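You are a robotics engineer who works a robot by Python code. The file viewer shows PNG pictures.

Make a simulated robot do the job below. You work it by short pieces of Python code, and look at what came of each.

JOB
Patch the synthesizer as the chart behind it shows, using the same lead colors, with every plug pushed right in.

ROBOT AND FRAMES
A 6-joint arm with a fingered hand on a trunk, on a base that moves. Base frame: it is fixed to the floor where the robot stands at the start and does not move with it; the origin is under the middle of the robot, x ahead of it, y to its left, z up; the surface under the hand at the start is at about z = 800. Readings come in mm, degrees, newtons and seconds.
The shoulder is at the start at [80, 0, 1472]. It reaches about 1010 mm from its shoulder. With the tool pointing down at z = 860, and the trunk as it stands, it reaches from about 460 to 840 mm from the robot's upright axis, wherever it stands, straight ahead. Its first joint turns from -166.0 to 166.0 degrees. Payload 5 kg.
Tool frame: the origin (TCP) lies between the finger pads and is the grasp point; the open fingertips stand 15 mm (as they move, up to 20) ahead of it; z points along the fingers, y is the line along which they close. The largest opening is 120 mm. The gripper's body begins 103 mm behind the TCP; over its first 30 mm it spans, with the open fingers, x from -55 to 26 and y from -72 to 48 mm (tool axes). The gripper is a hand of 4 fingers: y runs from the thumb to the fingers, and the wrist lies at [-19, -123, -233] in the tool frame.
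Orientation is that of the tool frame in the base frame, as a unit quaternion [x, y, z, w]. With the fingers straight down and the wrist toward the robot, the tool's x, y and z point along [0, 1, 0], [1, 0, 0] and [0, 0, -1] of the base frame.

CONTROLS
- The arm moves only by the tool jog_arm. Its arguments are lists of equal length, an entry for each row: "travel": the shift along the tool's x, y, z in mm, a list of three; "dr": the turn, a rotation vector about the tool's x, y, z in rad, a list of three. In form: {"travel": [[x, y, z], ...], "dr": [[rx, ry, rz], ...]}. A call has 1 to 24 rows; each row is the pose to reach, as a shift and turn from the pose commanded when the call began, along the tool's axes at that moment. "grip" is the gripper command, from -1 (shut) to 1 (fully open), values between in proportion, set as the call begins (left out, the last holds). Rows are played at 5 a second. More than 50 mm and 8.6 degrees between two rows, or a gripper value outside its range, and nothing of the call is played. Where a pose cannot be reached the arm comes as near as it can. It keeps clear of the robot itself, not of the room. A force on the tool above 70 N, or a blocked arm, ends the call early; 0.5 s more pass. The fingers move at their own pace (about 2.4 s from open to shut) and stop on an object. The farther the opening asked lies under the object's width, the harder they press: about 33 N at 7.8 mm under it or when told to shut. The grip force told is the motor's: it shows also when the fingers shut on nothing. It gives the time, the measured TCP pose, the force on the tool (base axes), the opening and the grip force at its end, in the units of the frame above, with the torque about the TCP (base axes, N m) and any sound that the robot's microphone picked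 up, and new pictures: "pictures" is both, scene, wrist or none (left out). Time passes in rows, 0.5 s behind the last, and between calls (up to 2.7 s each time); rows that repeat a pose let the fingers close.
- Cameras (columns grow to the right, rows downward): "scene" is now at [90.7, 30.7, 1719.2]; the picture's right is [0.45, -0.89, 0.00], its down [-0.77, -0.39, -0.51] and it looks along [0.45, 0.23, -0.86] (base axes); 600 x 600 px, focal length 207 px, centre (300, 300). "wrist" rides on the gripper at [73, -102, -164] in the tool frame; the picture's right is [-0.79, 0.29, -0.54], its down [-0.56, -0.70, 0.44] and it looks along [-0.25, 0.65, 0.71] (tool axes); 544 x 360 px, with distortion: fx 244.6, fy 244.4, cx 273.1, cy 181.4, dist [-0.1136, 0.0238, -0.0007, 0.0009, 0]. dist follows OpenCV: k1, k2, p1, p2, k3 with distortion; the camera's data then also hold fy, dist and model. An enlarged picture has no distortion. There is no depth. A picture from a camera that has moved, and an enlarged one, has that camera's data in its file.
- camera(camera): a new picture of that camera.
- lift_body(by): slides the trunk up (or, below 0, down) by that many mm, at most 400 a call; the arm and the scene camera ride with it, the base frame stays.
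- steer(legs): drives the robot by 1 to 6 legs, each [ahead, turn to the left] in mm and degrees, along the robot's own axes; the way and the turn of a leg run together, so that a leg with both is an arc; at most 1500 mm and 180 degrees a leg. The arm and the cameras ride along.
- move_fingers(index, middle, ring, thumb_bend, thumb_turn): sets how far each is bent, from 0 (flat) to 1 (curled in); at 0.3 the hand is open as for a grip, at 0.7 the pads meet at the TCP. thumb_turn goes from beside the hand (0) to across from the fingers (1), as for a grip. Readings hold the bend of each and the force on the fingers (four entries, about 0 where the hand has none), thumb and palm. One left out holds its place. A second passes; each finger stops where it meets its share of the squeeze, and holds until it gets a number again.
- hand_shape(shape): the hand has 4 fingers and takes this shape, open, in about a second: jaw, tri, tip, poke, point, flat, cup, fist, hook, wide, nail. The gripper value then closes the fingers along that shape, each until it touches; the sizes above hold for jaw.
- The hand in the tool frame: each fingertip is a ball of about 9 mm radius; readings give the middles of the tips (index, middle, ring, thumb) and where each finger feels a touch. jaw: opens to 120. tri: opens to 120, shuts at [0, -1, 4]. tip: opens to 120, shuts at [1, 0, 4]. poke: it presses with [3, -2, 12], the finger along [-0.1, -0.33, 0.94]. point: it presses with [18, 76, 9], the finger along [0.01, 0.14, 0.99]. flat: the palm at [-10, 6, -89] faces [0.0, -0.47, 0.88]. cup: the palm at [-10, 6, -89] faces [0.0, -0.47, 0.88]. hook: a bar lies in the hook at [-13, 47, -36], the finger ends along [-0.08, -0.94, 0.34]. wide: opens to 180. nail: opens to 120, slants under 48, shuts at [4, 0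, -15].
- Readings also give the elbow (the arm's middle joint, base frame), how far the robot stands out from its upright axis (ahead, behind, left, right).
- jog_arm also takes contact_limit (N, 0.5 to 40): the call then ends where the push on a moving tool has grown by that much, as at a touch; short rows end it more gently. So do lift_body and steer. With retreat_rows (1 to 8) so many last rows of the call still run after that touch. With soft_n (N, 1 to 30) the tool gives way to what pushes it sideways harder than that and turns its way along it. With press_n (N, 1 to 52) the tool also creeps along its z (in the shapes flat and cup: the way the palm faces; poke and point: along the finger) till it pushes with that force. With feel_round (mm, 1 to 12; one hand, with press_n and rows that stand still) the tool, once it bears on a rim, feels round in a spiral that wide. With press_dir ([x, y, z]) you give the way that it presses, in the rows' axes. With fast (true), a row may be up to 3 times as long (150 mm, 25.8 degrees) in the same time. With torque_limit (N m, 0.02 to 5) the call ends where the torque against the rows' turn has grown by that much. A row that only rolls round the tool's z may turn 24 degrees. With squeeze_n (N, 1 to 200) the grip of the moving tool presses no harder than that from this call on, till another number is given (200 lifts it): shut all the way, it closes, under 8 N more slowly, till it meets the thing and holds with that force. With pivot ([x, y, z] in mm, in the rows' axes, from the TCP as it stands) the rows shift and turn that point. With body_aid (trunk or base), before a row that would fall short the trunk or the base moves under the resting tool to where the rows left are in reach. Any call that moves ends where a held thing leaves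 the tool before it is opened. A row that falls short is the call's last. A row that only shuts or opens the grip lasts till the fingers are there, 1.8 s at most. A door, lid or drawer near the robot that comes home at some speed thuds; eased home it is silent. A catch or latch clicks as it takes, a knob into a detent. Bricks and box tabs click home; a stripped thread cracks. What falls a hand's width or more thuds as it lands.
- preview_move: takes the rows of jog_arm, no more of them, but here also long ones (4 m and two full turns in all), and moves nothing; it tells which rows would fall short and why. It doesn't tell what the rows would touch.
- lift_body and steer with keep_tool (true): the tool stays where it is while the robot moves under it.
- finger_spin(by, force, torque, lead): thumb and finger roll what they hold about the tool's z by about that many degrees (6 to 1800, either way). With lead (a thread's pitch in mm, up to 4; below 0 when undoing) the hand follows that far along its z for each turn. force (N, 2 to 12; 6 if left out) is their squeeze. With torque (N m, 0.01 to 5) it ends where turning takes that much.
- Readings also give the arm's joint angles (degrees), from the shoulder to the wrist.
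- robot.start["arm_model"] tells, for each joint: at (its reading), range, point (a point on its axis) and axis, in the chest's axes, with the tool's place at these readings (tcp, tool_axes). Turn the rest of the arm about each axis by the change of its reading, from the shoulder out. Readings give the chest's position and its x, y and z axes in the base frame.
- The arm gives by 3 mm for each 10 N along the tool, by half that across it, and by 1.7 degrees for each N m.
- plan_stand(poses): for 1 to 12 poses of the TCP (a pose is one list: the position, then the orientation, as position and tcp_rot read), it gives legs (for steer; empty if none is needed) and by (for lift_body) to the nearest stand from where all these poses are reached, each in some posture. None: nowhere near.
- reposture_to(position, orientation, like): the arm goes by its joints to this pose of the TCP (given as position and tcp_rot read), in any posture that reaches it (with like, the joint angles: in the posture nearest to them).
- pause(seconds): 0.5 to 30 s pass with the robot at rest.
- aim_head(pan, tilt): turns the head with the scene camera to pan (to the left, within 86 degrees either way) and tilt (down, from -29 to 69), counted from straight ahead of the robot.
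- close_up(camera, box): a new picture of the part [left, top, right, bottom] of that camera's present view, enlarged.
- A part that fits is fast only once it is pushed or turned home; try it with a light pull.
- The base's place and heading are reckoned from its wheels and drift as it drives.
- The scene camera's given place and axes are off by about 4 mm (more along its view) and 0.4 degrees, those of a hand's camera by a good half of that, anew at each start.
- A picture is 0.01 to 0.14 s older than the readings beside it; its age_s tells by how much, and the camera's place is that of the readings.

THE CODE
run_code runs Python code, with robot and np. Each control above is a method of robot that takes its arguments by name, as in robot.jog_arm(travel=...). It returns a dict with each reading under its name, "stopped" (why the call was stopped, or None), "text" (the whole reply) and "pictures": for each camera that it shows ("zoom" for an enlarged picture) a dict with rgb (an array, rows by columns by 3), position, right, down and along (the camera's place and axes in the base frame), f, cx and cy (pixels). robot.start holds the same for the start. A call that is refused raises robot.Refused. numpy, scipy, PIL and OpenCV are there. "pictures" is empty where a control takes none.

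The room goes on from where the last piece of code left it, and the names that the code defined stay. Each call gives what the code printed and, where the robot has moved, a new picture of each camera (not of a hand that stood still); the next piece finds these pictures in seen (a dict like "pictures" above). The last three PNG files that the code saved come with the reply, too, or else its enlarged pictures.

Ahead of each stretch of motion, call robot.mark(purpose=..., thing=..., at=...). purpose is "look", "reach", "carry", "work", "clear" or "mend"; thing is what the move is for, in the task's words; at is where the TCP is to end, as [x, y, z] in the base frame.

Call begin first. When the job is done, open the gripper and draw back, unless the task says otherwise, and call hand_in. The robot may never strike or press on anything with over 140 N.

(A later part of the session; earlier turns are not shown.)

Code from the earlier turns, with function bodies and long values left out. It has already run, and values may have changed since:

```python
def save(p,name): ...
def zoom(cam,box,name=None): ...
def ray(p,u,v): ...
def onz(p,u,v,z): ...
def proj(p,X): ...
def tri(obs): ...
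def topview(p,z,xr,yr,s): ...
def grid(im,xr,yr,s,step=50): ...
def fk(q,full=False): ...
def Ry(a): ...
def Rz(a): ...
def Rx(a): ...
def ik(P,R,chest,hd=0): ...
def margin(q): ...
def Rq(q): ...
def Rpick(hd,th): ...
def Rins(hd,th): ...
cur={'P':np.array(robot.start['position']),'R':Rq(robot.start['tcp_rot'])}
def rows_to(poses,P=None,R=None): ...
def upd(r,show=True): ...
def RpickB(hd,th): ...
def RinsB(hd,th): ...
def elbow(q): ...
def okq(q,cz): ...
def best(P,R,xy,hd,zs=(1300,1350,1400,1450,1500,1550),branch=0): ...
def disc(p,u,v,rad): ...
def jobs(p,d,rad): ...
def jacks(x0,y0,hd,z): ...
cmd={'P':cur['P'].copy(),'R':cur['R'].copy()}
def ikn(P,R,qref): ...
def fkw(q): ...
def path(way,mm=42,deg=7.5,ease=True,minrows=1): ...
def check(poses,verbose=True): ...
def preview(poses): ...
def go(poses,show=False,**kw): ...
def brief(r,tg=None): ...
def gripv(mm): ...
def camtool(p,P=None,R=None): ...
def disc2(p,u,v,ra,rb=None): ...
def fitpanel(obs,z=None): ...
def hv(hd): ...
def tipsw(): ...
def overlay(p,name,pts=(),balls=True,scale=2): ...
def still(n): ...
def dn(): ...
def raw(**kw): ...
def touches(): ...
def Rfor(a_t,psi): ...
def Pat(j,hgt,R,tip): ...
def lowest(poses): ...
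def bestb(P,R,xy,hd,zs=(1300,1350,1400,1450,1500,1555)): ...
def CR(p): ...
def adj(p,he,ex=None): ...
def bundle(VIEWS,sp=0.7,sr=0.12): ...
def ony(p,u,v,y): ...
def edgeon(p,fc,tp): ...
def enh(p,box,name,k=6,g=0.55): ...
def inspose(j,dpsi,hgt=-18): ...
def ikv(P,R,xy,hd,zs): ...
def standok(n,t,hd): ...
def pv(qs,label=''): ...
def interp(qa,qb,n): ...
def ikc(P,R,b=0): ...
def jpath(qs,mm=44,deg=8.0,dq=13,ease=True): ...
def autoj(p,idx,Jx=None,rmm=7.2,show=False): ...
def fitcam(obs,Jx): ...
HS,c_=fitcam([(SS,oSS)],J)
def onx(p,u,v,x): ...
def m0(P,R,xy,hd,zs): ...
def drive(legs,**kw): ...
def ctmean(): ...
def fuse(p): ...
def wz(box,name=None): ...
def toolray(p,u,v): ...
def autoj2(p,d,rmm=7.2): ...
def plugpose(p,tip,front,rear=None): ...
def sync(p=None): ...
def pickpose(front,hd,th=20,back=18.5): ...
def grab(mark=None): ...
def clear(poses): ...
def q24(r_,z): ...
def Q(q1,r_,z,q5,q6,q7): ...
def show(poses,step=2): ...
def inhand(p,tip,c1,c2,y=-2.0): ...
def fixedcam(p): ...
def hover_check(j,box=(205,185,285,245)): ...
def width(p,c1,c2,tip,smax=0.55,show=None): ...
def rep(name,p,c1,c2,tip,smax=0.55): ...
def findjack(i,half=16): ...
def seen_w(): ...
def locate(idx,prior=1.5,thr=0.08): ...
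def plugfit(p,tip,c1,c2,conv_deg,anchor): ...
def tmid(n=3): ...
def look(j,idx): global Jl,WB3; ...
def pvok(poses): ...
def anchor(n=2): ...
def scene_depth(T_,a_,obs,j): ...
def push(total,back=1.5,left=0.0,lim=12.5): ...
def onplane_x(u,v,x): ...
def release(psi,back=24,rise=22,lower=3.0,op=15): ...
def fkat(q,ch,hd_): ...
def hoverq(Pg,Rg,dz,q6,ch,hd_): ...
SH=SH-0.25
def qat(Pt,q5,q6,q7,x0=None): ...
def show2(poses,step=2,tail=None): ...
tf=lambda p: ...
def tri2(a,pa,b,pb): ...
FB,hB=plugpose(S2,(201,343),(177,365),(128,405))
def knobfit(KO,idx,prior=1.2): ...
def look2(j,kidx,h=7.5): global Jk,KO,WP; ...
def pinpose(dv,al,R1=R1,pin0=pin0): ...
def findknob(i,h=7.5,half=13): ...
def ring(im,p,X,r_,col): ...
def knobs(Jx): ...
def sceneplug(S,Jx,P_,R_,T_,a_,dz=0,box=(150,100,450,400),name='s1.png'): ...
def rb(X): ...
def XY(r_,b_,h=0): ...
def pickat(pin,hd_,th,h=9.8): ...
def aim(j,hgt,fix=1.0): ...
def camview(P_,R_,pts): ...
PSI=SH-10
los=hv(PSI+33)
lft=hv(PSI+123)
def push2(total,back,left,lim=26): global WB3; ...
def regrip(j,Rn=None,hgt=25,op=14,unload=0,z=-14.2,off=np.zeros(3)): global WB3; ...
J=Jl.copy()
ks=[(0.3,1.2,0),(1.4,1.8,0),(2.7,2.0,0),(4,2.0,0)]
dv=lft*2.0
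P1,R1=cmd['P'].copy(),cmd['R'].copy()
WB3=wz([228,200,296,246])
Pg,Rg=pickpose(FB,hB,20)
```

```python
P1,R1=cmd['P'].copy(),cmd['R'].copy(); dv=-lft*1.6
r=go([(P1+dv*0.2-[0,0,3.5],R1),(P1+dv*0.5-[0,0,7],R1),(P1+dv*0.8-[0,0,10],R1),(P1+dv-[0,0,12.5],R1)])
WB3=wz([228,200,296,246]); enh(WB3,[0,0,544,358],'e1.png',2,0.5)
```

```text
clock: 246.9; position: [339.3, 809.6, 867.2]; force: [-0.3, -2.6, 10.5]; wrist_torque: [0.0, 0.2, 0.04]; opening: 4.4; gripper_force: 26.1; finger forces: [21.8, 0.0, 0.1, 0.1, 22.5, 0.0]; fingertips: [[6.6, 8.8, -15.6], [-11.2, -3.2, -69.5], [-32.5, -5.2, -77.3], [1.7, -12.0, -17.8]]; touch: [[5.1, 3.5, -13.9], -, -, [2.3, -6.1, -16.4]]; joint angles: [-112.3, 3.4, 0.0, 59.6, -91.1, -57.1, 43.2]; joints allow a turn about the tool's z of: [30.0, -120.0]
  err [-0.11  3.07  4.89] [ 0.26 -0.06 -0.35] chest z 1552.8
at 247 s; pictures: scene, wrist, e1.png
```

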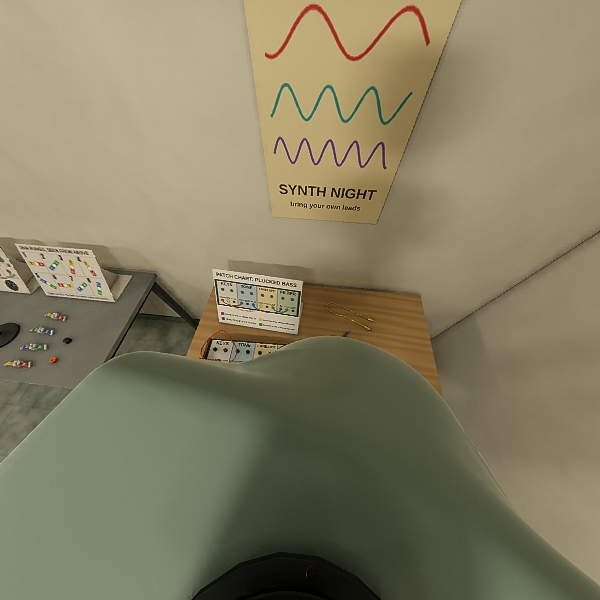

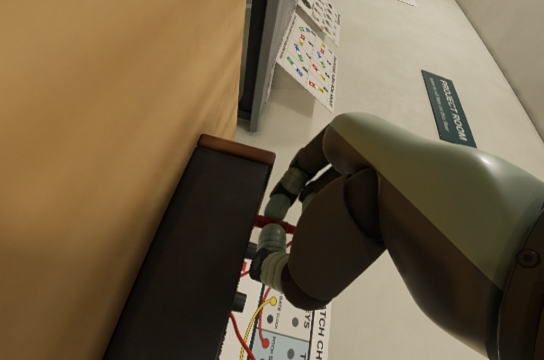

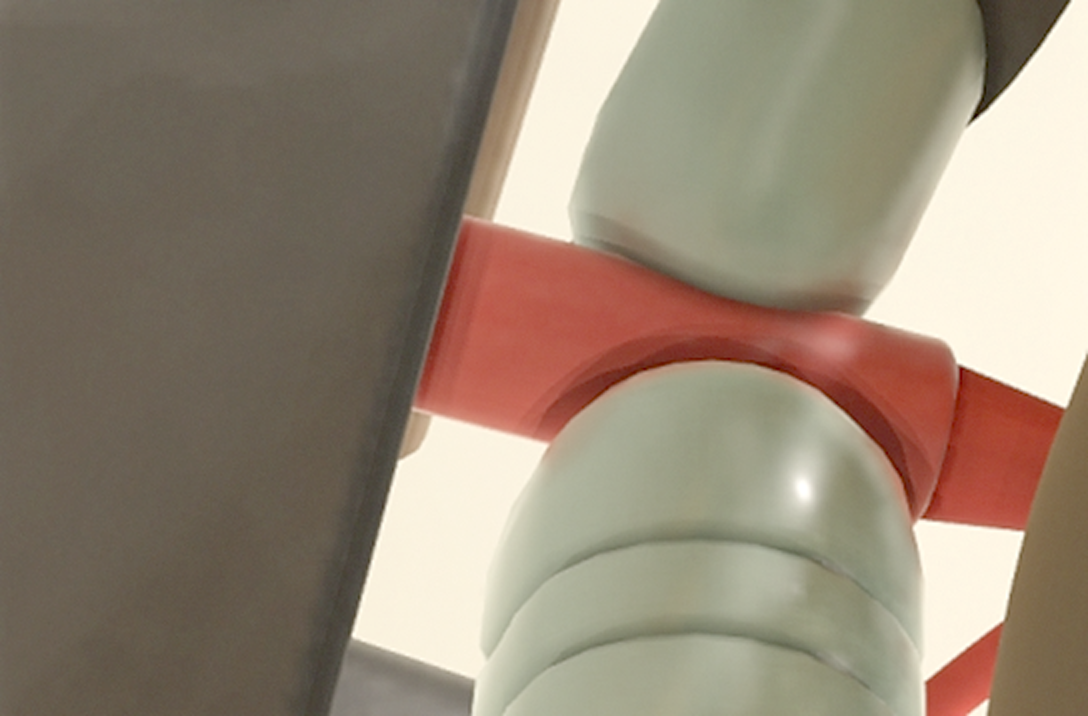

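```python
def release2(psi,unload,back=30,rise=14,op=17,side=None):
    P1=cmd['P']+[0,0,unload]+(np.zeros(3) if side is None else side); R1=cmd['R'].copy(); hh=hv(psi)
    return go([(P1,R1)]*3+[(P1-hh*back*0.35+[0,0,1.5],R1),(P1-hh*back*0.8+[0,0,rise*0.45],R1),(P1-hh*back+[0,0,rise],R1)],grip=gripv(op))
robot.mark(purpose='clear',thing='red plug in KEYS PITCH',at=(cmd['P']-hv(PSI)*30+[0,0,20]).tolist())
r=release2(PSI,5.5,side=lft*1.2)
def seeplug(j,name,half=15):
    c=proj(fuse(seen_w()),J[j]+[0,0,6]); print(j,c)
    if not(half*1.5<c[0]<544-half*1.5 and half<c[1]<360-half): return None
    p=wz([int(c[0]-half*1.5),int(c[1]-half),int(c[0]+half*1.5),int(c[1]+half)]); enh(p,[0,0,544,358],name,1.5,0.5); return p
seeplug(0,'e1.png'); seeplug(3,'e2.png'); None
```

```text
clock: 248.6; position: [309.7, 803.8, 882.0]; force: [-0.7, 0.6, 0.1]; wrist_torque: [0.01, -0.02, 0.0]; opening: 18.4; gripper_force: 0.1; finger forces: [0.1, 0.0, 0.0, 0.0, 0.1, 0.2]; fingertips: [[4.5, 17.3, -14.5], [-10.9, -4.7, -56.2], [-33.3, -8.2, -66.1], [2.4, -18.9, -17.0]]; joint angles: [-117.2, 2.7, 0.0, 63.4, -86.9, -61.4, 39.2]; joints allow a turn about the tool's z of: [30.0, -130.0]
  err [0.81 0.35 0.19] [-0.15 -0.15 -0.35] chest z 1551.7
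0 [242.25 233.31]
3 [202.6  372.93]
at 249 s; pictures: scene, wrist, e1.png
```

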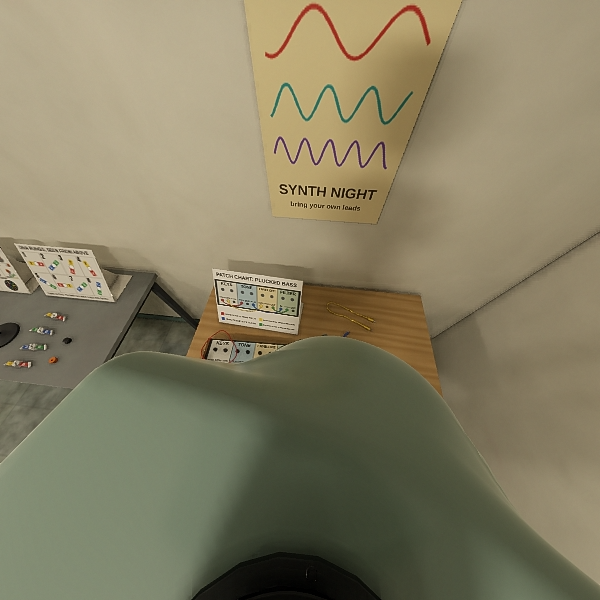

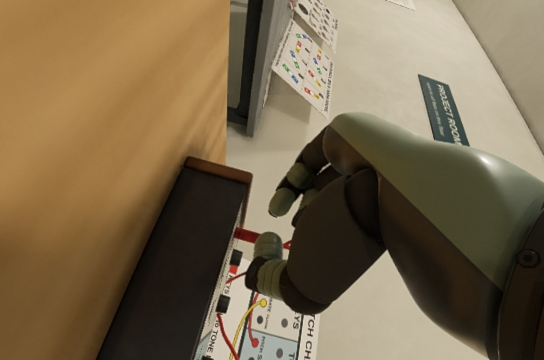

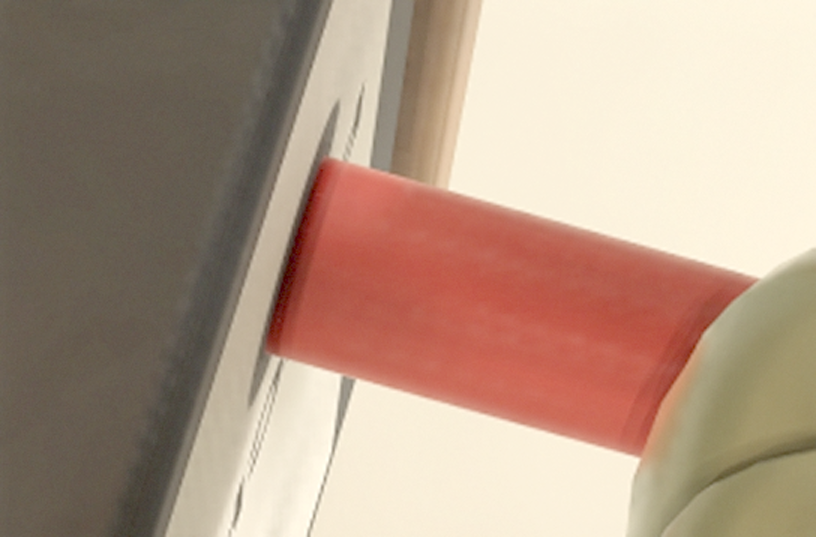

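```python
S2=adj(zoom('scene',[335,305,380,350],'s1.png'),HS)
S=adj(zoom('scene',[190,310,290,380],'s2.png'),HS)
Pg,Rg=pickpose(FB,hB,20)
qpre=ikn(Pg+[0,0,45],Rg,np.array([-19,15,0,54,-39,-85,149])); print(qpre)
W=[qat((325,770,960),-82,-66,25),qat((430,625,1030),-77,-76,25),qat((560,455,1030),-64,-86,68),qat((665,330,940),-49,-90,118),qpre]
ps=jpath(W,mm=48,deg=8.4,dq=15); show2(ps); clear(ps[1:]); lowest(ps); print(len(ps)); pvok(ps)
```

```text
[-18.72  11.41   0.    66.7  -38.95 -92.68 142.59]
0 [309. 801. 905.] [-118.    0.   70.  -85.  -62.   34.] m 14 plug hd -142 dip 88 g [ 0.93 -0.11  0.36] W [120. 639. 994.]
2 [339. 749. 975.] [-118.   -9.   91.  -81.  -68.   25.] m 21 plug hd 138 dip 87 g [ 0.92 -0.16  0.37] W [ 138.  599. 1059.]
4 [ 391.  676. 1007.] [-114.  -18.  105.  -79.  -72.   25.] m 25 plug hd 130 dip 83 g [ 0.89 -0.21  0.41] W [ 175.  552. 1094.]
6 [ 443.  613. 1035.] [-107.  -23.  114.  -76.  -77.   26.] m 25 plug hd 124 dip 77 g [ 0.84 -0.26  0.48] W [ 211.  532. 1132.]
8 [ 479.  578. 1041.] [-98. -23. 118. -73. -80.  33.] m 22 plug hd 114 dip 67 g [ 0.73 -0.34  0.6 ] W [ 243.  534. 1152.]
10 [ 508.  544. 1041.] [-90. -24. 120. -71. -82.  42.] m 18 plug hd 103 dip 56 g [ 0.59 -0.41  0.7 ] W [ 274.  532. 1164.]
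12 [ 531.  511. 1039.] [-81. -24. 122. -68. -84.  52.] m 14 plug hd 92 dip 45 g [ 0.42 -0.46  0.78] W [ 304.  526. 1173.]
14 [ 551.  476. 1035.] [-73. -24. 123. -66. -85.  62.] m 10 plug hd 80 dip 35 g [ 0.25 -0.47  0.85] W [ 333.  516. 1179.]
16 [ 567.  440. 1025.] [-65. -24. 123. -63. -86.  72.] m 7 plug hd 69 dip 26 g [ 0.09 -0.45  0.89] W [ 362.  503. 1179.]
18 [ 584.  411. 1010.] [-56. -22. 121. -60. -87.  83.] m 5 plug hd 56 dip 17 g [-0.07 -0.4   0.92] W [ 395.  495. 1173.]
20 [607. 386. 991.] [-48. -19. 117. -57. -88.  94.] m 5 plug hd 43 dip 9 g [-0.21 -0.32  0.92] W [ 434.  489. 1162.]
22 [633. 361. 969.] [-40. -15. 111. -53. -89. 105.] m 8 plug hd 29 dip 2 g [-0.32 -0.23  0.92] W [ 479.  480. 1148.]
24 [661. 334. 944.] [-33. -10. 104. -50. -90. 116.] m 13 plug hd 15 dip -4 g [-0.41 -0.13  0.9 ] W [ 530.  467. 1131.]
26 [688. 305. 906.] [-26.  -3.  93. -45. -91. 128.] m 22 plug hd -1 dip -6 g [-0.43 -0.03  0.9 ] W [ 591.  451. 1105.]
28 [710. 277. 853.] [-20.   8.  73. -40. -92. 140.] m 23 plug hd -18 dip -2 g [-0.37  0.01  0.93] W [ 666.  431. 1063.]
29 [713. 272. 840.] [-19.  11.  67. -39. -93. 143.] m 22 plug hd -21 dip -0 g [-0.34  0.    0.94] W [ 686.  426. 1053.]
clearance chart 105 synth 57 table 38
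cam [146. 676. 886.]; camc [152. 679. 865.]; wrist [119. 639. 994.]; knuck [201. 824. 919.]; thenar [225. 728. 907.]; ring [661. 289. 855.]; 
30
every row is in reach
at 249 s; pictures: scene, wrist, s1.png, s2.png
```

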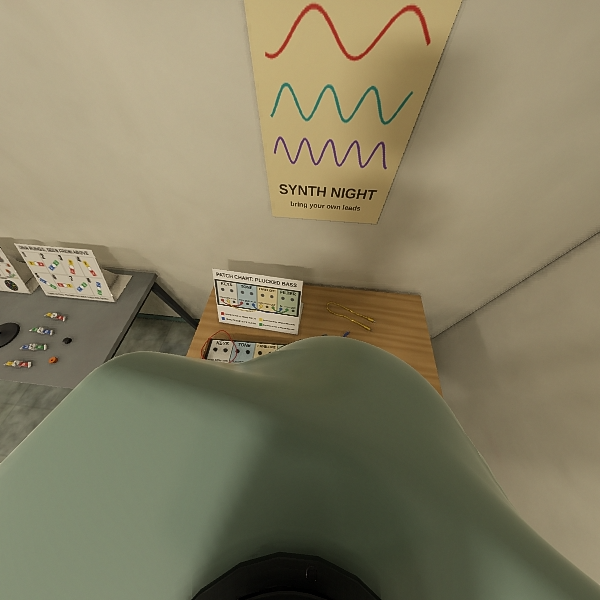

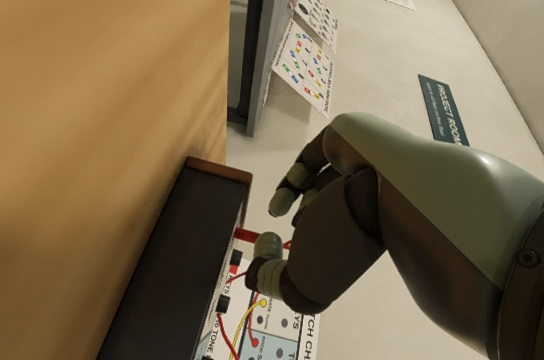

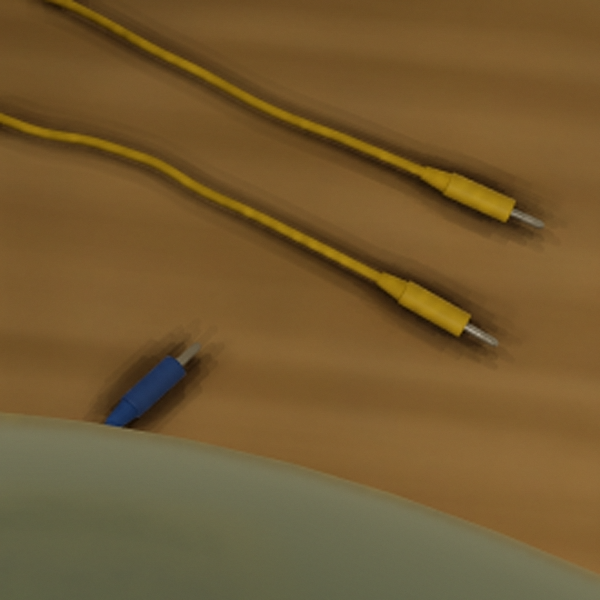

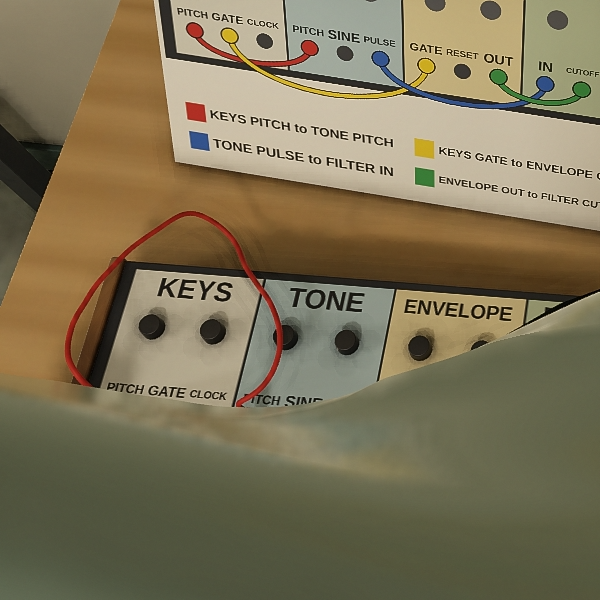

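```python
print(len(ps)); print(cur['text'][:1500] if 'text' in cur else cur.keys())
r=robot.camera(camera='scene')
from PIL import Image
Image.fromarray(r['pictures']['scene']['rgb']).resize((1200,1200),Image.LANCZOS).save('s.png')
```

```text
30
dict_keys(['P', 'R', 'q', 'r', 'chest', 'hd', 'chestP'])
at 249 s; pictures: s.png
```

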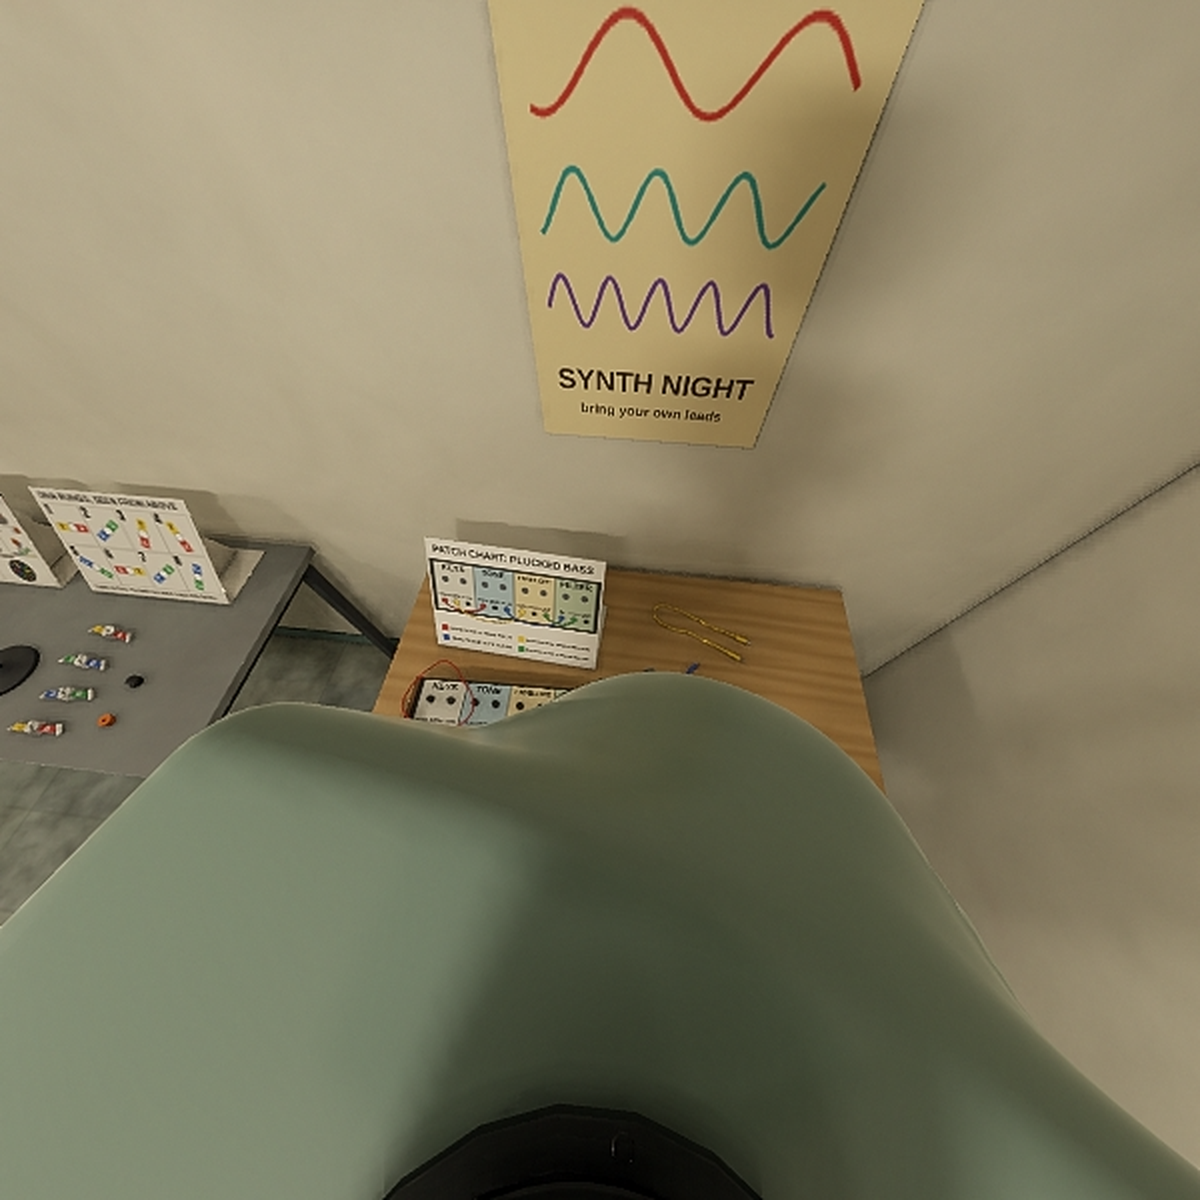

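```python
clear(ps)
robot.mark(purpose='reach',thing='blue lead, second plug',at=[float(v) for v in Pg])
r=go(ps,grip=gripv(21))
WZ=wz([215,195,305,255]); enh(WZ,[0,0,544,362],'e1.png',2,0.5)
print(WZ['TP'],proj(WZ,FB)*2)
```

```text
clearance chart 105 synth 16 table 38
clock: 255.5; position: [715.3, 271.2, 840.5]; force: [0.2, 0.4, -0.4]; wrist_torque: [-0.04, -0.02, 0.02]; opening: 21.4; gripper_force: 0.0; finger forces: [0.0, 0.1, 0.1, 0.0, 0.0, 0.0]; fingertips: [[4.1, 19.5, -15.0], [-10.9, -4.7, -56.2], [-32.7, -8.1, -64.4], [3.9, -21.3, -16.2]]; joint angles: [-18.7, 11.4, 0.0, 66.6, -39.1, -92.6, 143.0]; joints allow a turn about the tool's z of: [40.0, -100.0]
  err [ 2.11 -0.52  0.28] [-0.1  -0.29 -0.08] chest z 1551.7
[714.04 270.81 840.27] [361.65 589.49]
at 255 s; pictures: scene, wrist, e1.png
```

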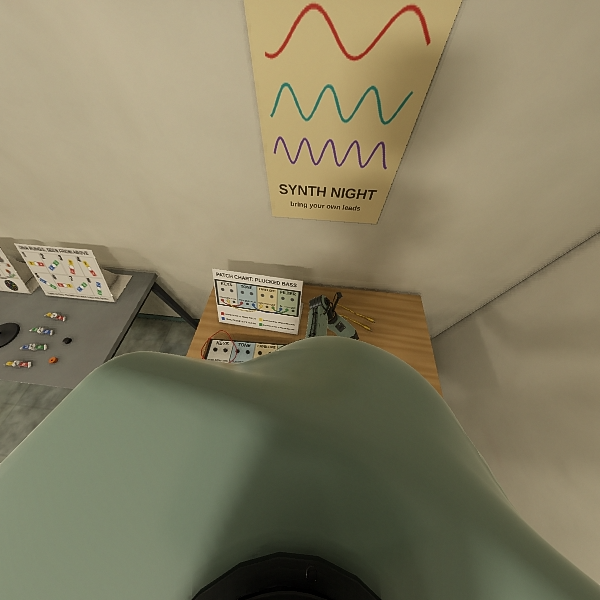

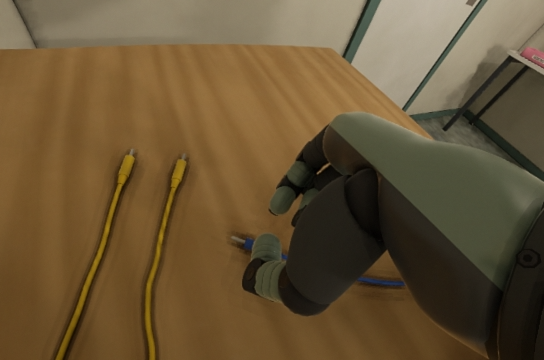

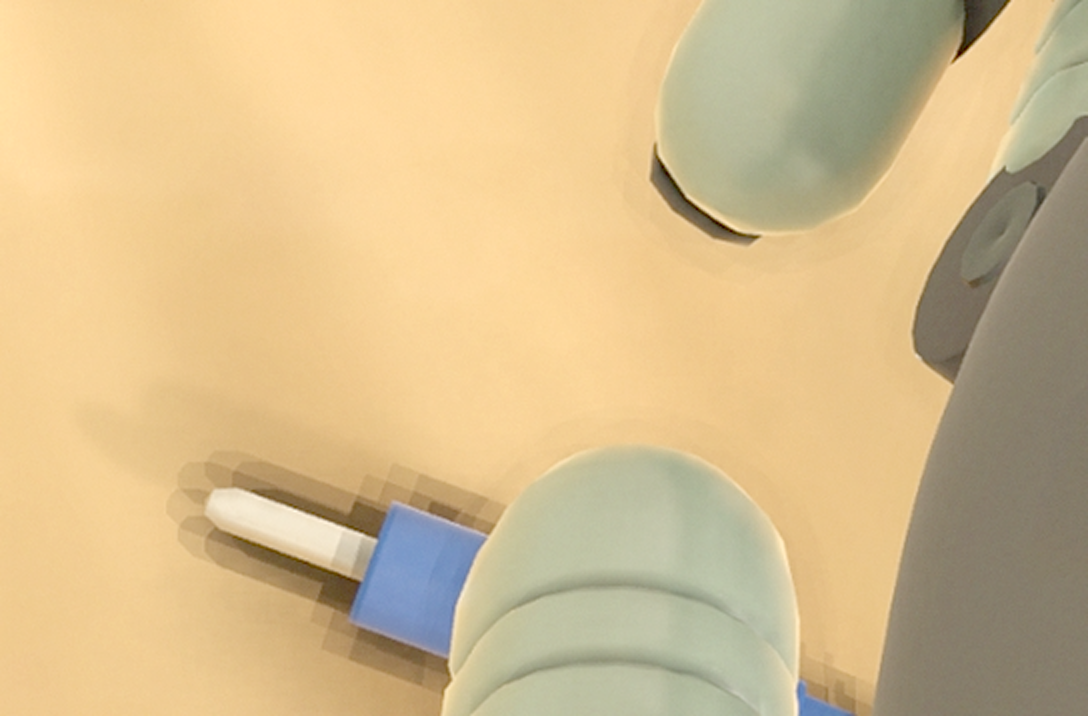

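```python
F_,h_=plugpose(WZ,np.array([205,505])/2,np.array([373,562])/2,np.array([467,595])/2)
F_,h_=plugpose(WZ,np.array([205,505])/2,np.array([373,562])/2,np.array([800,712])/2)
W2=wz([215,215,335,295]); enh(W2,[0,0,544,362],'e1.png',2,0.5)
WY=wz([100,135,220,215]); enh(WY,[0,0,544,362],'e2.png',2,0.6)
```

```text
tip [739.68 256.3  805.8 ] front [726.99 262.27 805.8 ] len 14.022665399205142 7.894470467161819 hd -25.428366876728717
tip [739.68 256.3  805.8 ] front [726.99 262.27 805.8 ] len 14.022665399205142 35.95445584335706 hd -25.668262223063348
at 255 s; pictures: e1.png, e2.png
```

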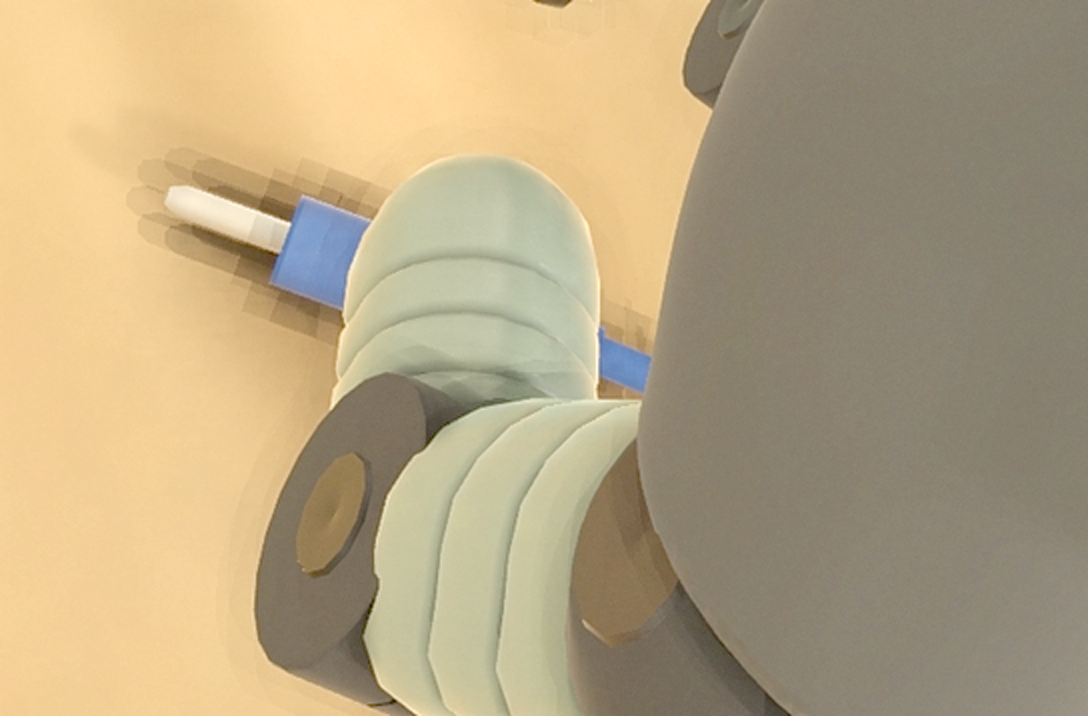

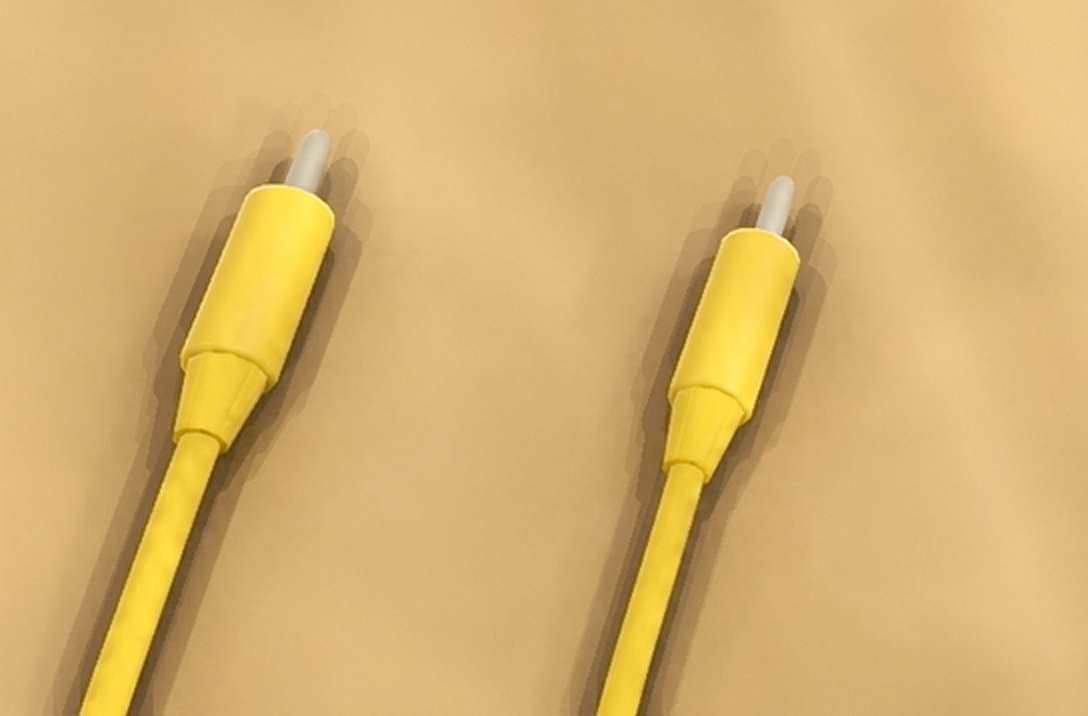

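```python
FYa,hYa=plugpose(WY,np.array([318,132])/2,np.array([291,208])/2,np.array([228,375])/2)
FYb,hYb=plugpose(WY,np.array([783,178])/2,np.array([761,250])/2,np.array([709,408])/2)
FB,hB=F_,-25.6
print(cmd['P'],WZ['TP'])
cmd['P']=cmd['P']*0.5+WZ['TP']*0.5
Pg,Rg=pickpose(FB,hB,20); print(Pg,ikn(Pg,Rg,cur['q']))
pp=[(Pg+[0,0,30],Rg),(Pg+[0,0,18],Rg),(Pg+[0,0,10],Rg),(Pg+[0,0,4],Rg)]
if pvok(pp):
    r=go(pp,contact_limit=4)
    WB3=wz([228,200,296,246]); enh(WB3,[0,0,544,358],'e1.png',2,0.5)
```

```text
tip [839.5  142.96 805.8 ] front [840.66 156.34 805.8 ] len 13.42647519733134 26.79913126876083 hd -95.48178117084169
tip [783.12 149.15 805.8 ] front [785.58 162.28 805.8 ] len 13.357240849521373 26.72224707436772 hd -101.19420341547179
[713.19 271.72 840.22] [714.04 270.81 840.27]
[711.68 268.72 795.32] [-18.43  12.93   0.    56.4  -39.94 -83.96 145.8 ]
every row is in reach
clock: 257.6; position: [712.6, 268.8, 800.6]; force: [-0.4, -0.3, -0.6]; wrist_torque: [-0.03, -0.04, -0.01]; opening: 21.4; gripper_force: 0.1; finger forces: [0.0, 0.1, 0.0, 0.0, 0.0, 0.0]; fingertips: [[4.1, 19.5, -15.0], [-10.9, -4.7, -56.2], [-32.7, -8.1, -64.4], [3.9, -21.3, -16.2]]; joint angles: [-18.5, 12.5, 0.0, 57.8, -40.1, -84.5, 145.5]; joints allow a turn about the tool's z of: [40.0, -100.0]
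  err [0.92 0.08 1.28] [-0.24 -0.26 -0.01] chest z 1551.7
at 258 s; pictures: scene, wrist, e1.png
```

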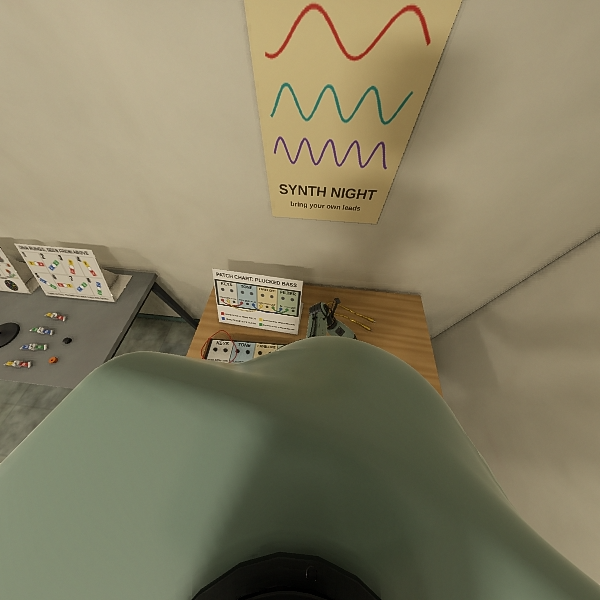

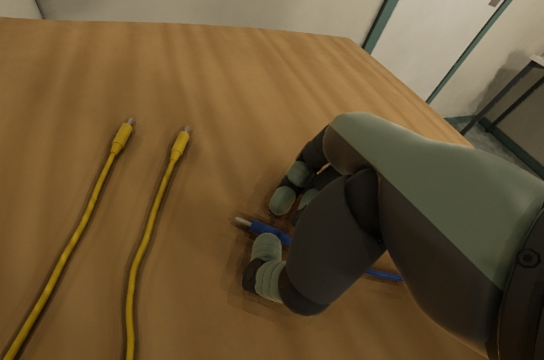

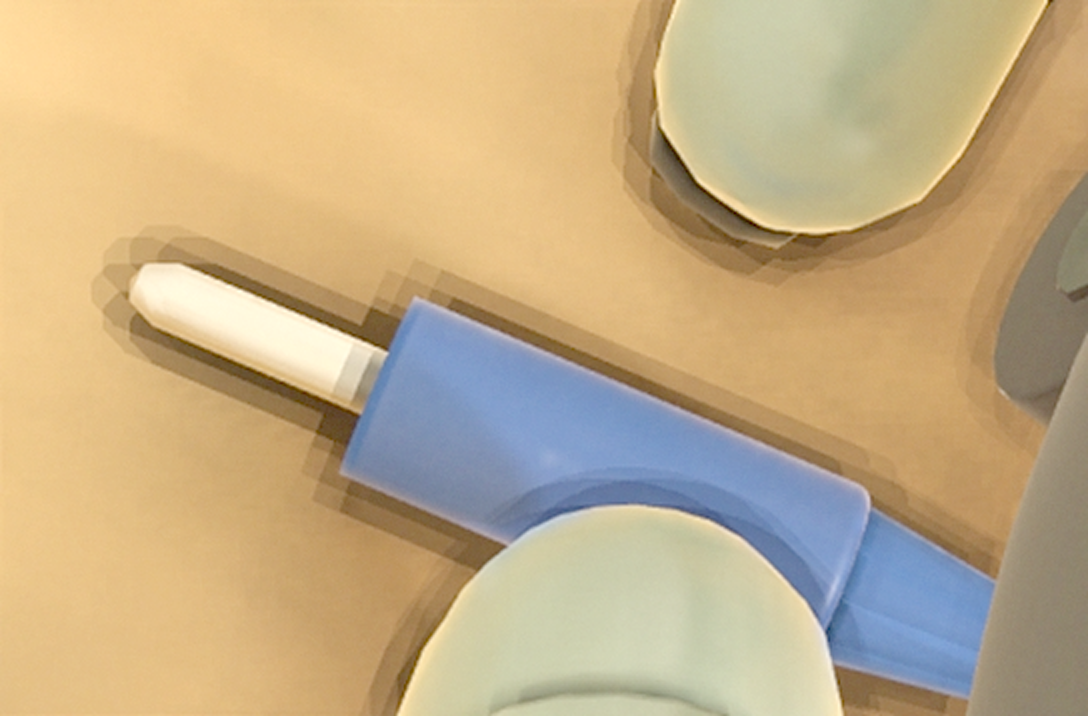

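```python
F_,h_=plugpose(WB3,np.array([130,283])/2,np.array([378,387])/2,np.array([846,570])/2)
print(Pg+Rg@np.array([3.5,-0.8,-15.2]), F_-18.5*hv(h_), J[[5,6,8,9,10]])
PSI=SH-9; a_t=np.array([np.cos(np.radians(18)),0,np.sin(np.radians(18))]); tip_t=np.array([3.5,-1,-10.5])+a_t*32
Ri=Rfor(a_t,PSI); los=hv(PSI+33); lft=hv(PSI+123)
Ph=Pat(5,20,Ri,tip_t); qh=ikn(Ph,Ri,np.array([-90,0,0,60,-87,-61,39.])); print(Ph,qh)
qg=cur['q'].copy()
q1=qat([690,285,850],-41,-88,140)
q2=qat([610,370,925],-48,-88,110)
q3=qat([520,480,975],-64,-78,72)
q4=qat([420,590,975],-82,-66,42)
qh2=ikn(Ph+[0,0,25],Ri,qh)
for q in (q1,q2,q3,q4,qh2,qh): print(np.round(q))
pc=jpath([q1,q2,q3,q4,qh2,qh],mm=36,deg=6.5); show2(pc,2); clear(pc[3:])
```

```text
tip [739.15 257.24 805.8 ] front [726.67 263.48 805.8 ] len 13.957275094860833 26.014344658639896 hd -25.541417000600816
[710.31 270.27 810.8 ] [709.98 271.46 805.8 ] [[373.83 645.87 854.82]
 [386.28 606.8  854.87]
 [405.71 545.82 854.96]
 [418.15 506.76 855.02]
 [427.87 476.27 855.06]]
[384.63 648.52 906.9 ] [-115.17  -21.58    0.     89.89  -85.43  -60.44   28.17]
[-22.   2.   0.  80. -41. -88. 140.]
[-41. -16.   0. 108. -48. -88. 110.]
[-78. -29.   0. 117. -64. -78.  72.]
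[-112.  -32.    0.  108.  -82.  -66.   42.]
[-115.  -23.    0.   96.  -83.  -61.   24.]
[-115.  -22.    0.   90.  -85.  -60.   28.]
0 [709. 270. 814.] [-19.  10.  64. -40. -86. 145.] m 27 plug hd -26 dip -4 g [-0.37  0.02  0.93] W [ 665.  422. 1025.]
2 [681. 296. 864.] [-24.  -2.  86. -42. -88. 137.] m 23 plug hd -16 dip -8 g [-0.43  0.04  0.9 ] W [ 598.  438. 1071.]
4 [659. 326. 892.] [-29.  -7.  96. -44. -88. 128.] m 16 plug hd -3 dip -7 g [-0.42 -0.    0.91] W [ 551.  455. 1095.]
6 [636. 350. 912.] [-35. -12. 103. -46. -88. 119.] m 10 plug hd 10 dip -4 g [-0.38 -0.07  0.92] W [ 509.  468. 1112.]
8 [611. 369. 925.] [-41. -16. 107. -48. -88. 110.] m 7 plug hd 21 dip -0 g [-0.31 -0.14  0.94] W [ 471.  478. 1121.]
10 [588. 385. 932.] [-47. -19. 110. -50. -87. 103.] m 5 plug hd 32 dip 5 g [-0.23 -0.21  0.95] W [ 437.  484. 1124.]
12 [571. 402. 940.] [-53. -22. 113. -53. -86.  96.] m -1 plug hd 43 dip 9 g [-0.14 -0.27  0.95] W [ 404.  488. 1127.]
14 [556. 420. 949.] [-60. -24. 115. -56. -84.  90.] m 0 plug hd 54 dip 13 g [-0.06 -0.32  0.94] W [ 375.  489. 1129.]
16 [543. 439. 959.] [-66. -26. 116. -58. -82.  84.] m 6 plug hd 65 dip 18 g [ 0.03 -0.37  0.93] W [ 348.  488. 1130.]
18 [531. 459. 968.] [-72. -28. 117. -61. -80.  77.] m 8 plug hd 75 dip 23 g [ 0.12 -0.41  0.9 ] W [ 325.  487. 1130.]
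20 [519. 482. 976.] [-79. -29. 117. -64. -78.  71.] m 12 plug hd 84 dip 29 g [ 0.23 -0.44  0.87] W [ 303.  486. 1129.]
22 [505. 507. 982.] [-85. -30. 117. -68. -76.  66.] m 15 plug hd 93 dip 35 g [ 0.34 -0.46  0.82] W [ 283.  485. 1124.]
24 [488. 531. 987.] [-92. -30. 116. -71. -74.  61.] m 19 plug hd 101 dip 41 g [ 0.45 -0.47  0.76] W [ 263.  481. 1116.]
26 [468. 554. 989.] [-99. -31. 114. -75. -72.  56.] m 23 plug hd 108 dip 48 g [ 0.56 -0.46  0.69] W [ 244.  475. 1105.]
28 [446. 574. 989.] [-105.  -31.  112.  -79.  -69.   51.] m 27 plug hd 114 dip 55 g [ 0.67 -0.42  0.61] W [ 228.  467. 1093.]
30 [426. 587. 982.] [-110.  -32.  110.  -81.  -67.   45.] m 30 plug hd 120 dip 64 g [ 0.77 -0.35  0.53] W [ 217.  458. 1078.]
32 [412. 598. 966.] [-113.  -31.  106.  -82.  -64.   37.] m 32 plug hd 125 dip 75 g [ 0.87 -0.22  0.44] W [ 210.  456. 1059.]
34 [392. 634. 949.] [-115.  -26.  100.  -83.  -62.   26.] m 30 plug hd 127 dip 86 g [ 0.94 -0.07  0.35] W [ 196.  482. 1039.]
36 [385. 648. 907.] [-115.  -22.   90.  -85.  -60.   28.] m 28 plug hd -2 dip 90 g [0.95 0.   0.31] W [190. 494. 997.]
clearance chart 145 synth 17 table 57
at 258 s; pictures: none, as the robot has not moved
```

```python
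r=grab()
WB3=wz([228,200,296,246]); enh(WB3,[0,0,544,358],'e1.png',2,0.5)
print(cur['r']['touch'])
```

```text
clock: 259.0; position: [712.2, 268.5, 793.9]; force: [-0.4, -0.1, 0.9]; mean force: [0.0, 0.11, -0.21]; wrist_torque: [-0.02, -0.01, 0.0]; opening: 21.4; gripper_force: 0.1; finger forces: [0.1, 0.0, 0.0, 0.0, 0.2, 0.1]; fingertips: [[4.1, 19.5, -15.0], [-10.9, -4.7, -56.2], [-32.7, -8.1, -64.4], [3.9, -21.3, -16.2]]; joint angles: [-18.6, 13.0, 0.0, 56.0, -40.2, -83.6, 146.3]; joints allow a turn about the tool's z of: [40.0, -100.0]
clock: 259.8; position: [712.7, 268.9, 793.8]; force: [-0.2, 0.3, 2.6]; mean force: [-0.16, 0.23, 2.26]; wrist_torque: [0.05, 0.0, -0.01]; opening: 21.6; gripper_force: 0.2; finger forces: [0.1, 0.1, 0.0, 0.0, 3.0, 0.0]; fingertips: [[4.1, 19.5, -15.0], [-10.9, -4.7, -56.2], [-32.7, -8.1, -64.4], [3.1, -19.6, -16.7]]; touch: [-, -, -, [-1.7, -15.7, -6.9]]; joint angles: [-18.6, 13.1, 0.0, 55.7, -40.1, -83.5, 146.4]; joints allow a turn about the tool's z of: [40.0, -100.0]
touch [None, None, None, array([715.87, 284.79, 799.68])]
clock: 261.3; position: [711.7, 268.7, 792.7]; force: [0.4, 1.0, 2.9]; mean force: [0.42, 0.52, 2.8]; wrist_torque: [0.03, -0.01, 0.0]; opening: 4.4; gripper_force: 7.8; finger forces: [4.5, 0.0, 0.0, 0.0, 6.4, 0.0]; fingertips: [[6.2, 7.6, -14.5], [-10.7, -5.0, -59.0], [-33.3, -7.7, -68.3], [3.3, -16.0, -18.2]]; touch: [[3.2, 1.5, -13.4], -, -, [1.0, -9.2, -11.1]]; joint angles: [-18.6, 13.1, 0.0, 55.6, -40.1, -83.5, 146.5]; joints allow a turn about the tool's z of: [40.0, -100.0]
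touch [array([709.57, 268.09, 806.38]), None, None, array([713.05, 278.28, 803.44])]
[[3.2, 1.5, -13.4], None, None, [1.0, -9.2, -11.1]]
at 261 s; pictures: scene, wrist, e1.png
```

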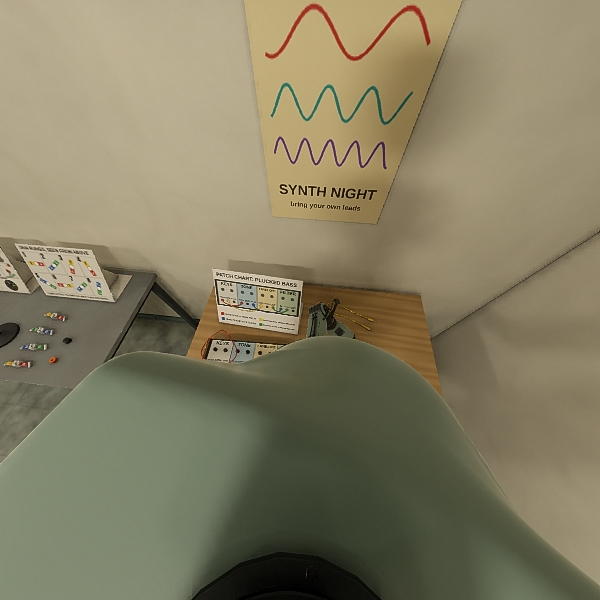

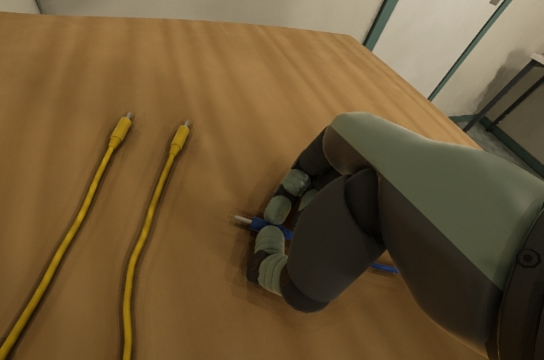

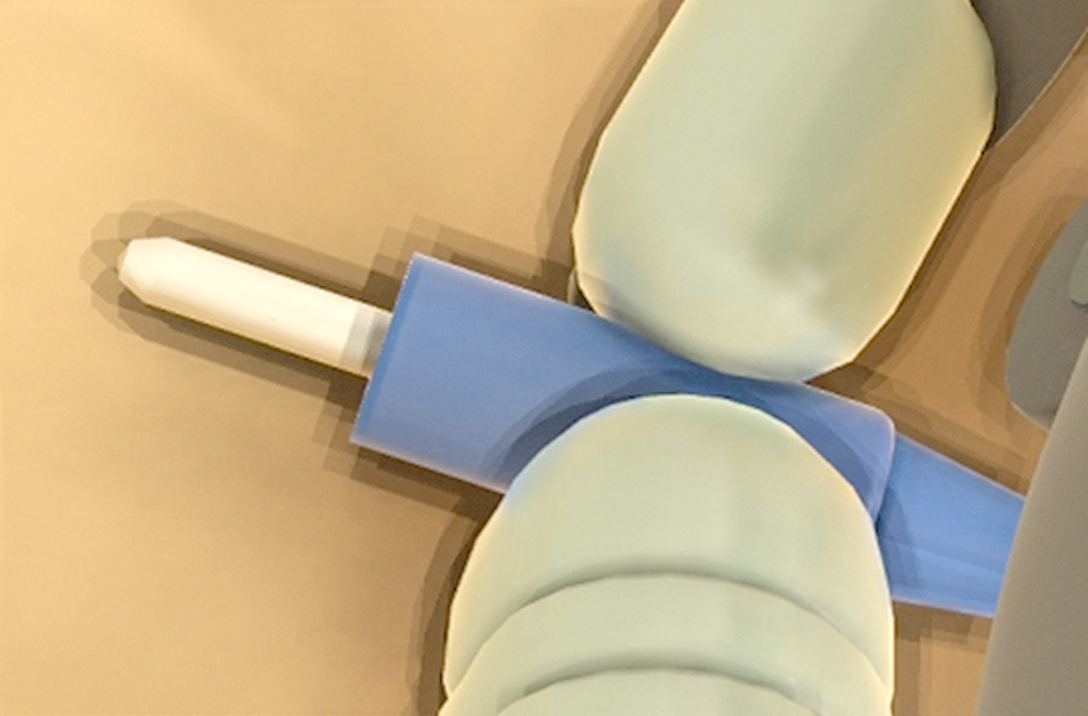

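```python
robot.mark(purpose='carry',thing='blue lead, second plug to TONE pulse',at=[float(v) for v in Pat(5,0,Ri,tip_t)])
P1=cmd['P'].copy(); R1=cmd['R'].copy()
r=go([(P1+[0,0,k],R1) for k in (0,2,8,16)],grip=-1,squeeze_n=20)
WB3=wz([228,200,296,246]); enh(WB3,[0,0,544,358],'e1.png',2,0.5)
q1=qat([690,290,850],-41,-88,140)
q2=qat([630,385,925],-48,-88,110)
q3=qat([550,505,975],-64,-78,72)
q4=qat([455,620,975],-80,-66,42)
pc=jpath([q1,q2,q3,q4,qh2,qh],mm=36,deg=6.5); show2(pc,2); clear(pc[3:]); pvok(pc)
```

```text
clock: 262.6; position: [712.3, 269.0, 808.7]; force: [-0.3, 0.2, 0.2]; wrist_torque: [-0.04, -0.01, -0.02]; opening: 1.9; gripper_force: 9.2; finger forces: [8.4, 0.0, 0.1, 0.2, 7.7, 0.0]; fingertips: [[5.5, 8.3, -14.3], [-10.3, -2.1, -70.1], [-33.1, -5.3, -78.0], [3.8, -14.1, -17.6]]; touch: [[3.2, 2.2, -10.9], -, -, [2.7, -7.3, -10.5]]; joint angles: [-18.5, 11.9, 0.0, 60.2, -40.0, -86.0, 144.2]; joints allow a turn about the tool's z of: [40.0, -100.0]
  err [0.6 0.3 0. ] [0. 0. 0.] chest z 1552.9
0 [706. 271. 820.] [-19.   9.  66. -40. -87. 144.] m 28 plug hd -25 dip -4 g [-0.38  0.02  0.93] W [ 660.  423. 1031.]
2 [682. 305. 866.] [-25.  -2.  86. -42. -88. 136.] m 23 plug hd -14 dip -7 g [-0.43  0.04  0.9 ] W [ 596.  445. 1073.]
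4 [668. 337. 893.] [-31.  -6.  94. -44. -88. 127.] m 17 plug hd -2 dip -7 g [-0.42 -0.01  0.91] W [ 557.  464. 1096.]
6 [650. 364. 913.] [-36. -10. 101. -46. -88. 118.] m 13 plug hd 11 dip -4 g [-0.38 -0.07  0.92] W [ 521.  480. 1112.]
8 [629. 385. 925.] [-42. -13. 105. -48. -88. 110.] m 10 plug hd 22 dip -0 g [-0.31 -0.14  0.94] W [ 488.  492. 1121.]
10 [610. 404. 933.] [-47. -15. 107. -51. -87. 102.] m 9 plug hd 33 dip 4 g [-0.23 -0.21  0.95] W [ 456.  502. 1124.]
12 [594. 424. 941.] [-53. -18. 110. -53. -86.  95.] m 8 plug hd 44 dip 9 g [-0.15 -0.28  0.95] W [ 425.  508. 1126.]
14 [580. 444. 951.] [-59. -20. 111. -56. -84.  89.] m 8 plug hd 54 dip 13 g [-0.07 -0.34  0.94] W [ 396.  513. 1127.]
16 [568. 466. 960.] [-65. -21. 112. -59. -81.  82.] m 8 plug hd 64 dip 18 g [ 0.02 -0.39  0.92] W [ 370.  516. 1128.]
18 [557. 491. 970.] [-71. -22. 113. -62. -79.  76.] m 10 plug hd 74 dip 23 g [ 0.12 -0.43  0.89] W [ 347.  520. 1127.]
20 [544. 517. 979.] [-76. -23. 113. -66. -77.  69.] m 12 plug hd 82 dip 29 g [ 0.24 -0.46  0.85] W [ 324.  524. 1125.]
22 [530. 543. 984.] [-82. -23. 112. -69. -75.  63.] m 15 plug hd 90 dip 36 g [ 0.35 -0.48  0.8 ] W [ 303.  527. 1118.]
24 [513. 567. 986.] [-88. -23. 110. -73. -72.  57.] m 17 plug hd 97 dip 43 g [ 0.48 -0.48  0.74] W [ 282.  527. 1108.]
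26 [494. 589. 984.] [-93. -24. 108. -76. -70.  52.] m 19 plug hd 104 dip 51 g [ 0.6  -0.45  0.66] W [ 262.  525. 1095.]
28 [471. 609. 980.] [-98. -24. 106. -79. -67.  46.] m 22 plug hd 110 dip 59 g [ 0.71 -0.39  0.58] W [ 243.  521. 1081.]
30 [445. 626. 972.] [-104.  -24.  104.  -81.  -65.   39.] m 24 plug hd 116 dip 67 g [ 0.81 -0.3   0.51] W [ 225.  515. 1068.]
32 [417. 640. 962.] [-109.  -24.  101.  -81.  -63.   32.] m 26 plug hd 122 dip 76 g [ 0.88 -0.19  0.43] W [ 208.  508. 1055.]
34 [391. 649. 947.] [-114.  -23.   98.  -82.  -62.   25.] m 28 plug hd 128 dip 86 g [ 0.94 -0.06  0.35] W [ 193.  499. 1038.]
36 [385. 648. 908.] [-115.  -22.   90.  -85.  -60.   28.] m 28 plug hd -2 dip 90 g [0.95 0.   0.31] W [191. 494. 999.]
clearance chart 122 synth 18 table 58
every row is in reach
at 263 s; pictures: scene, wrist, e1.png
```

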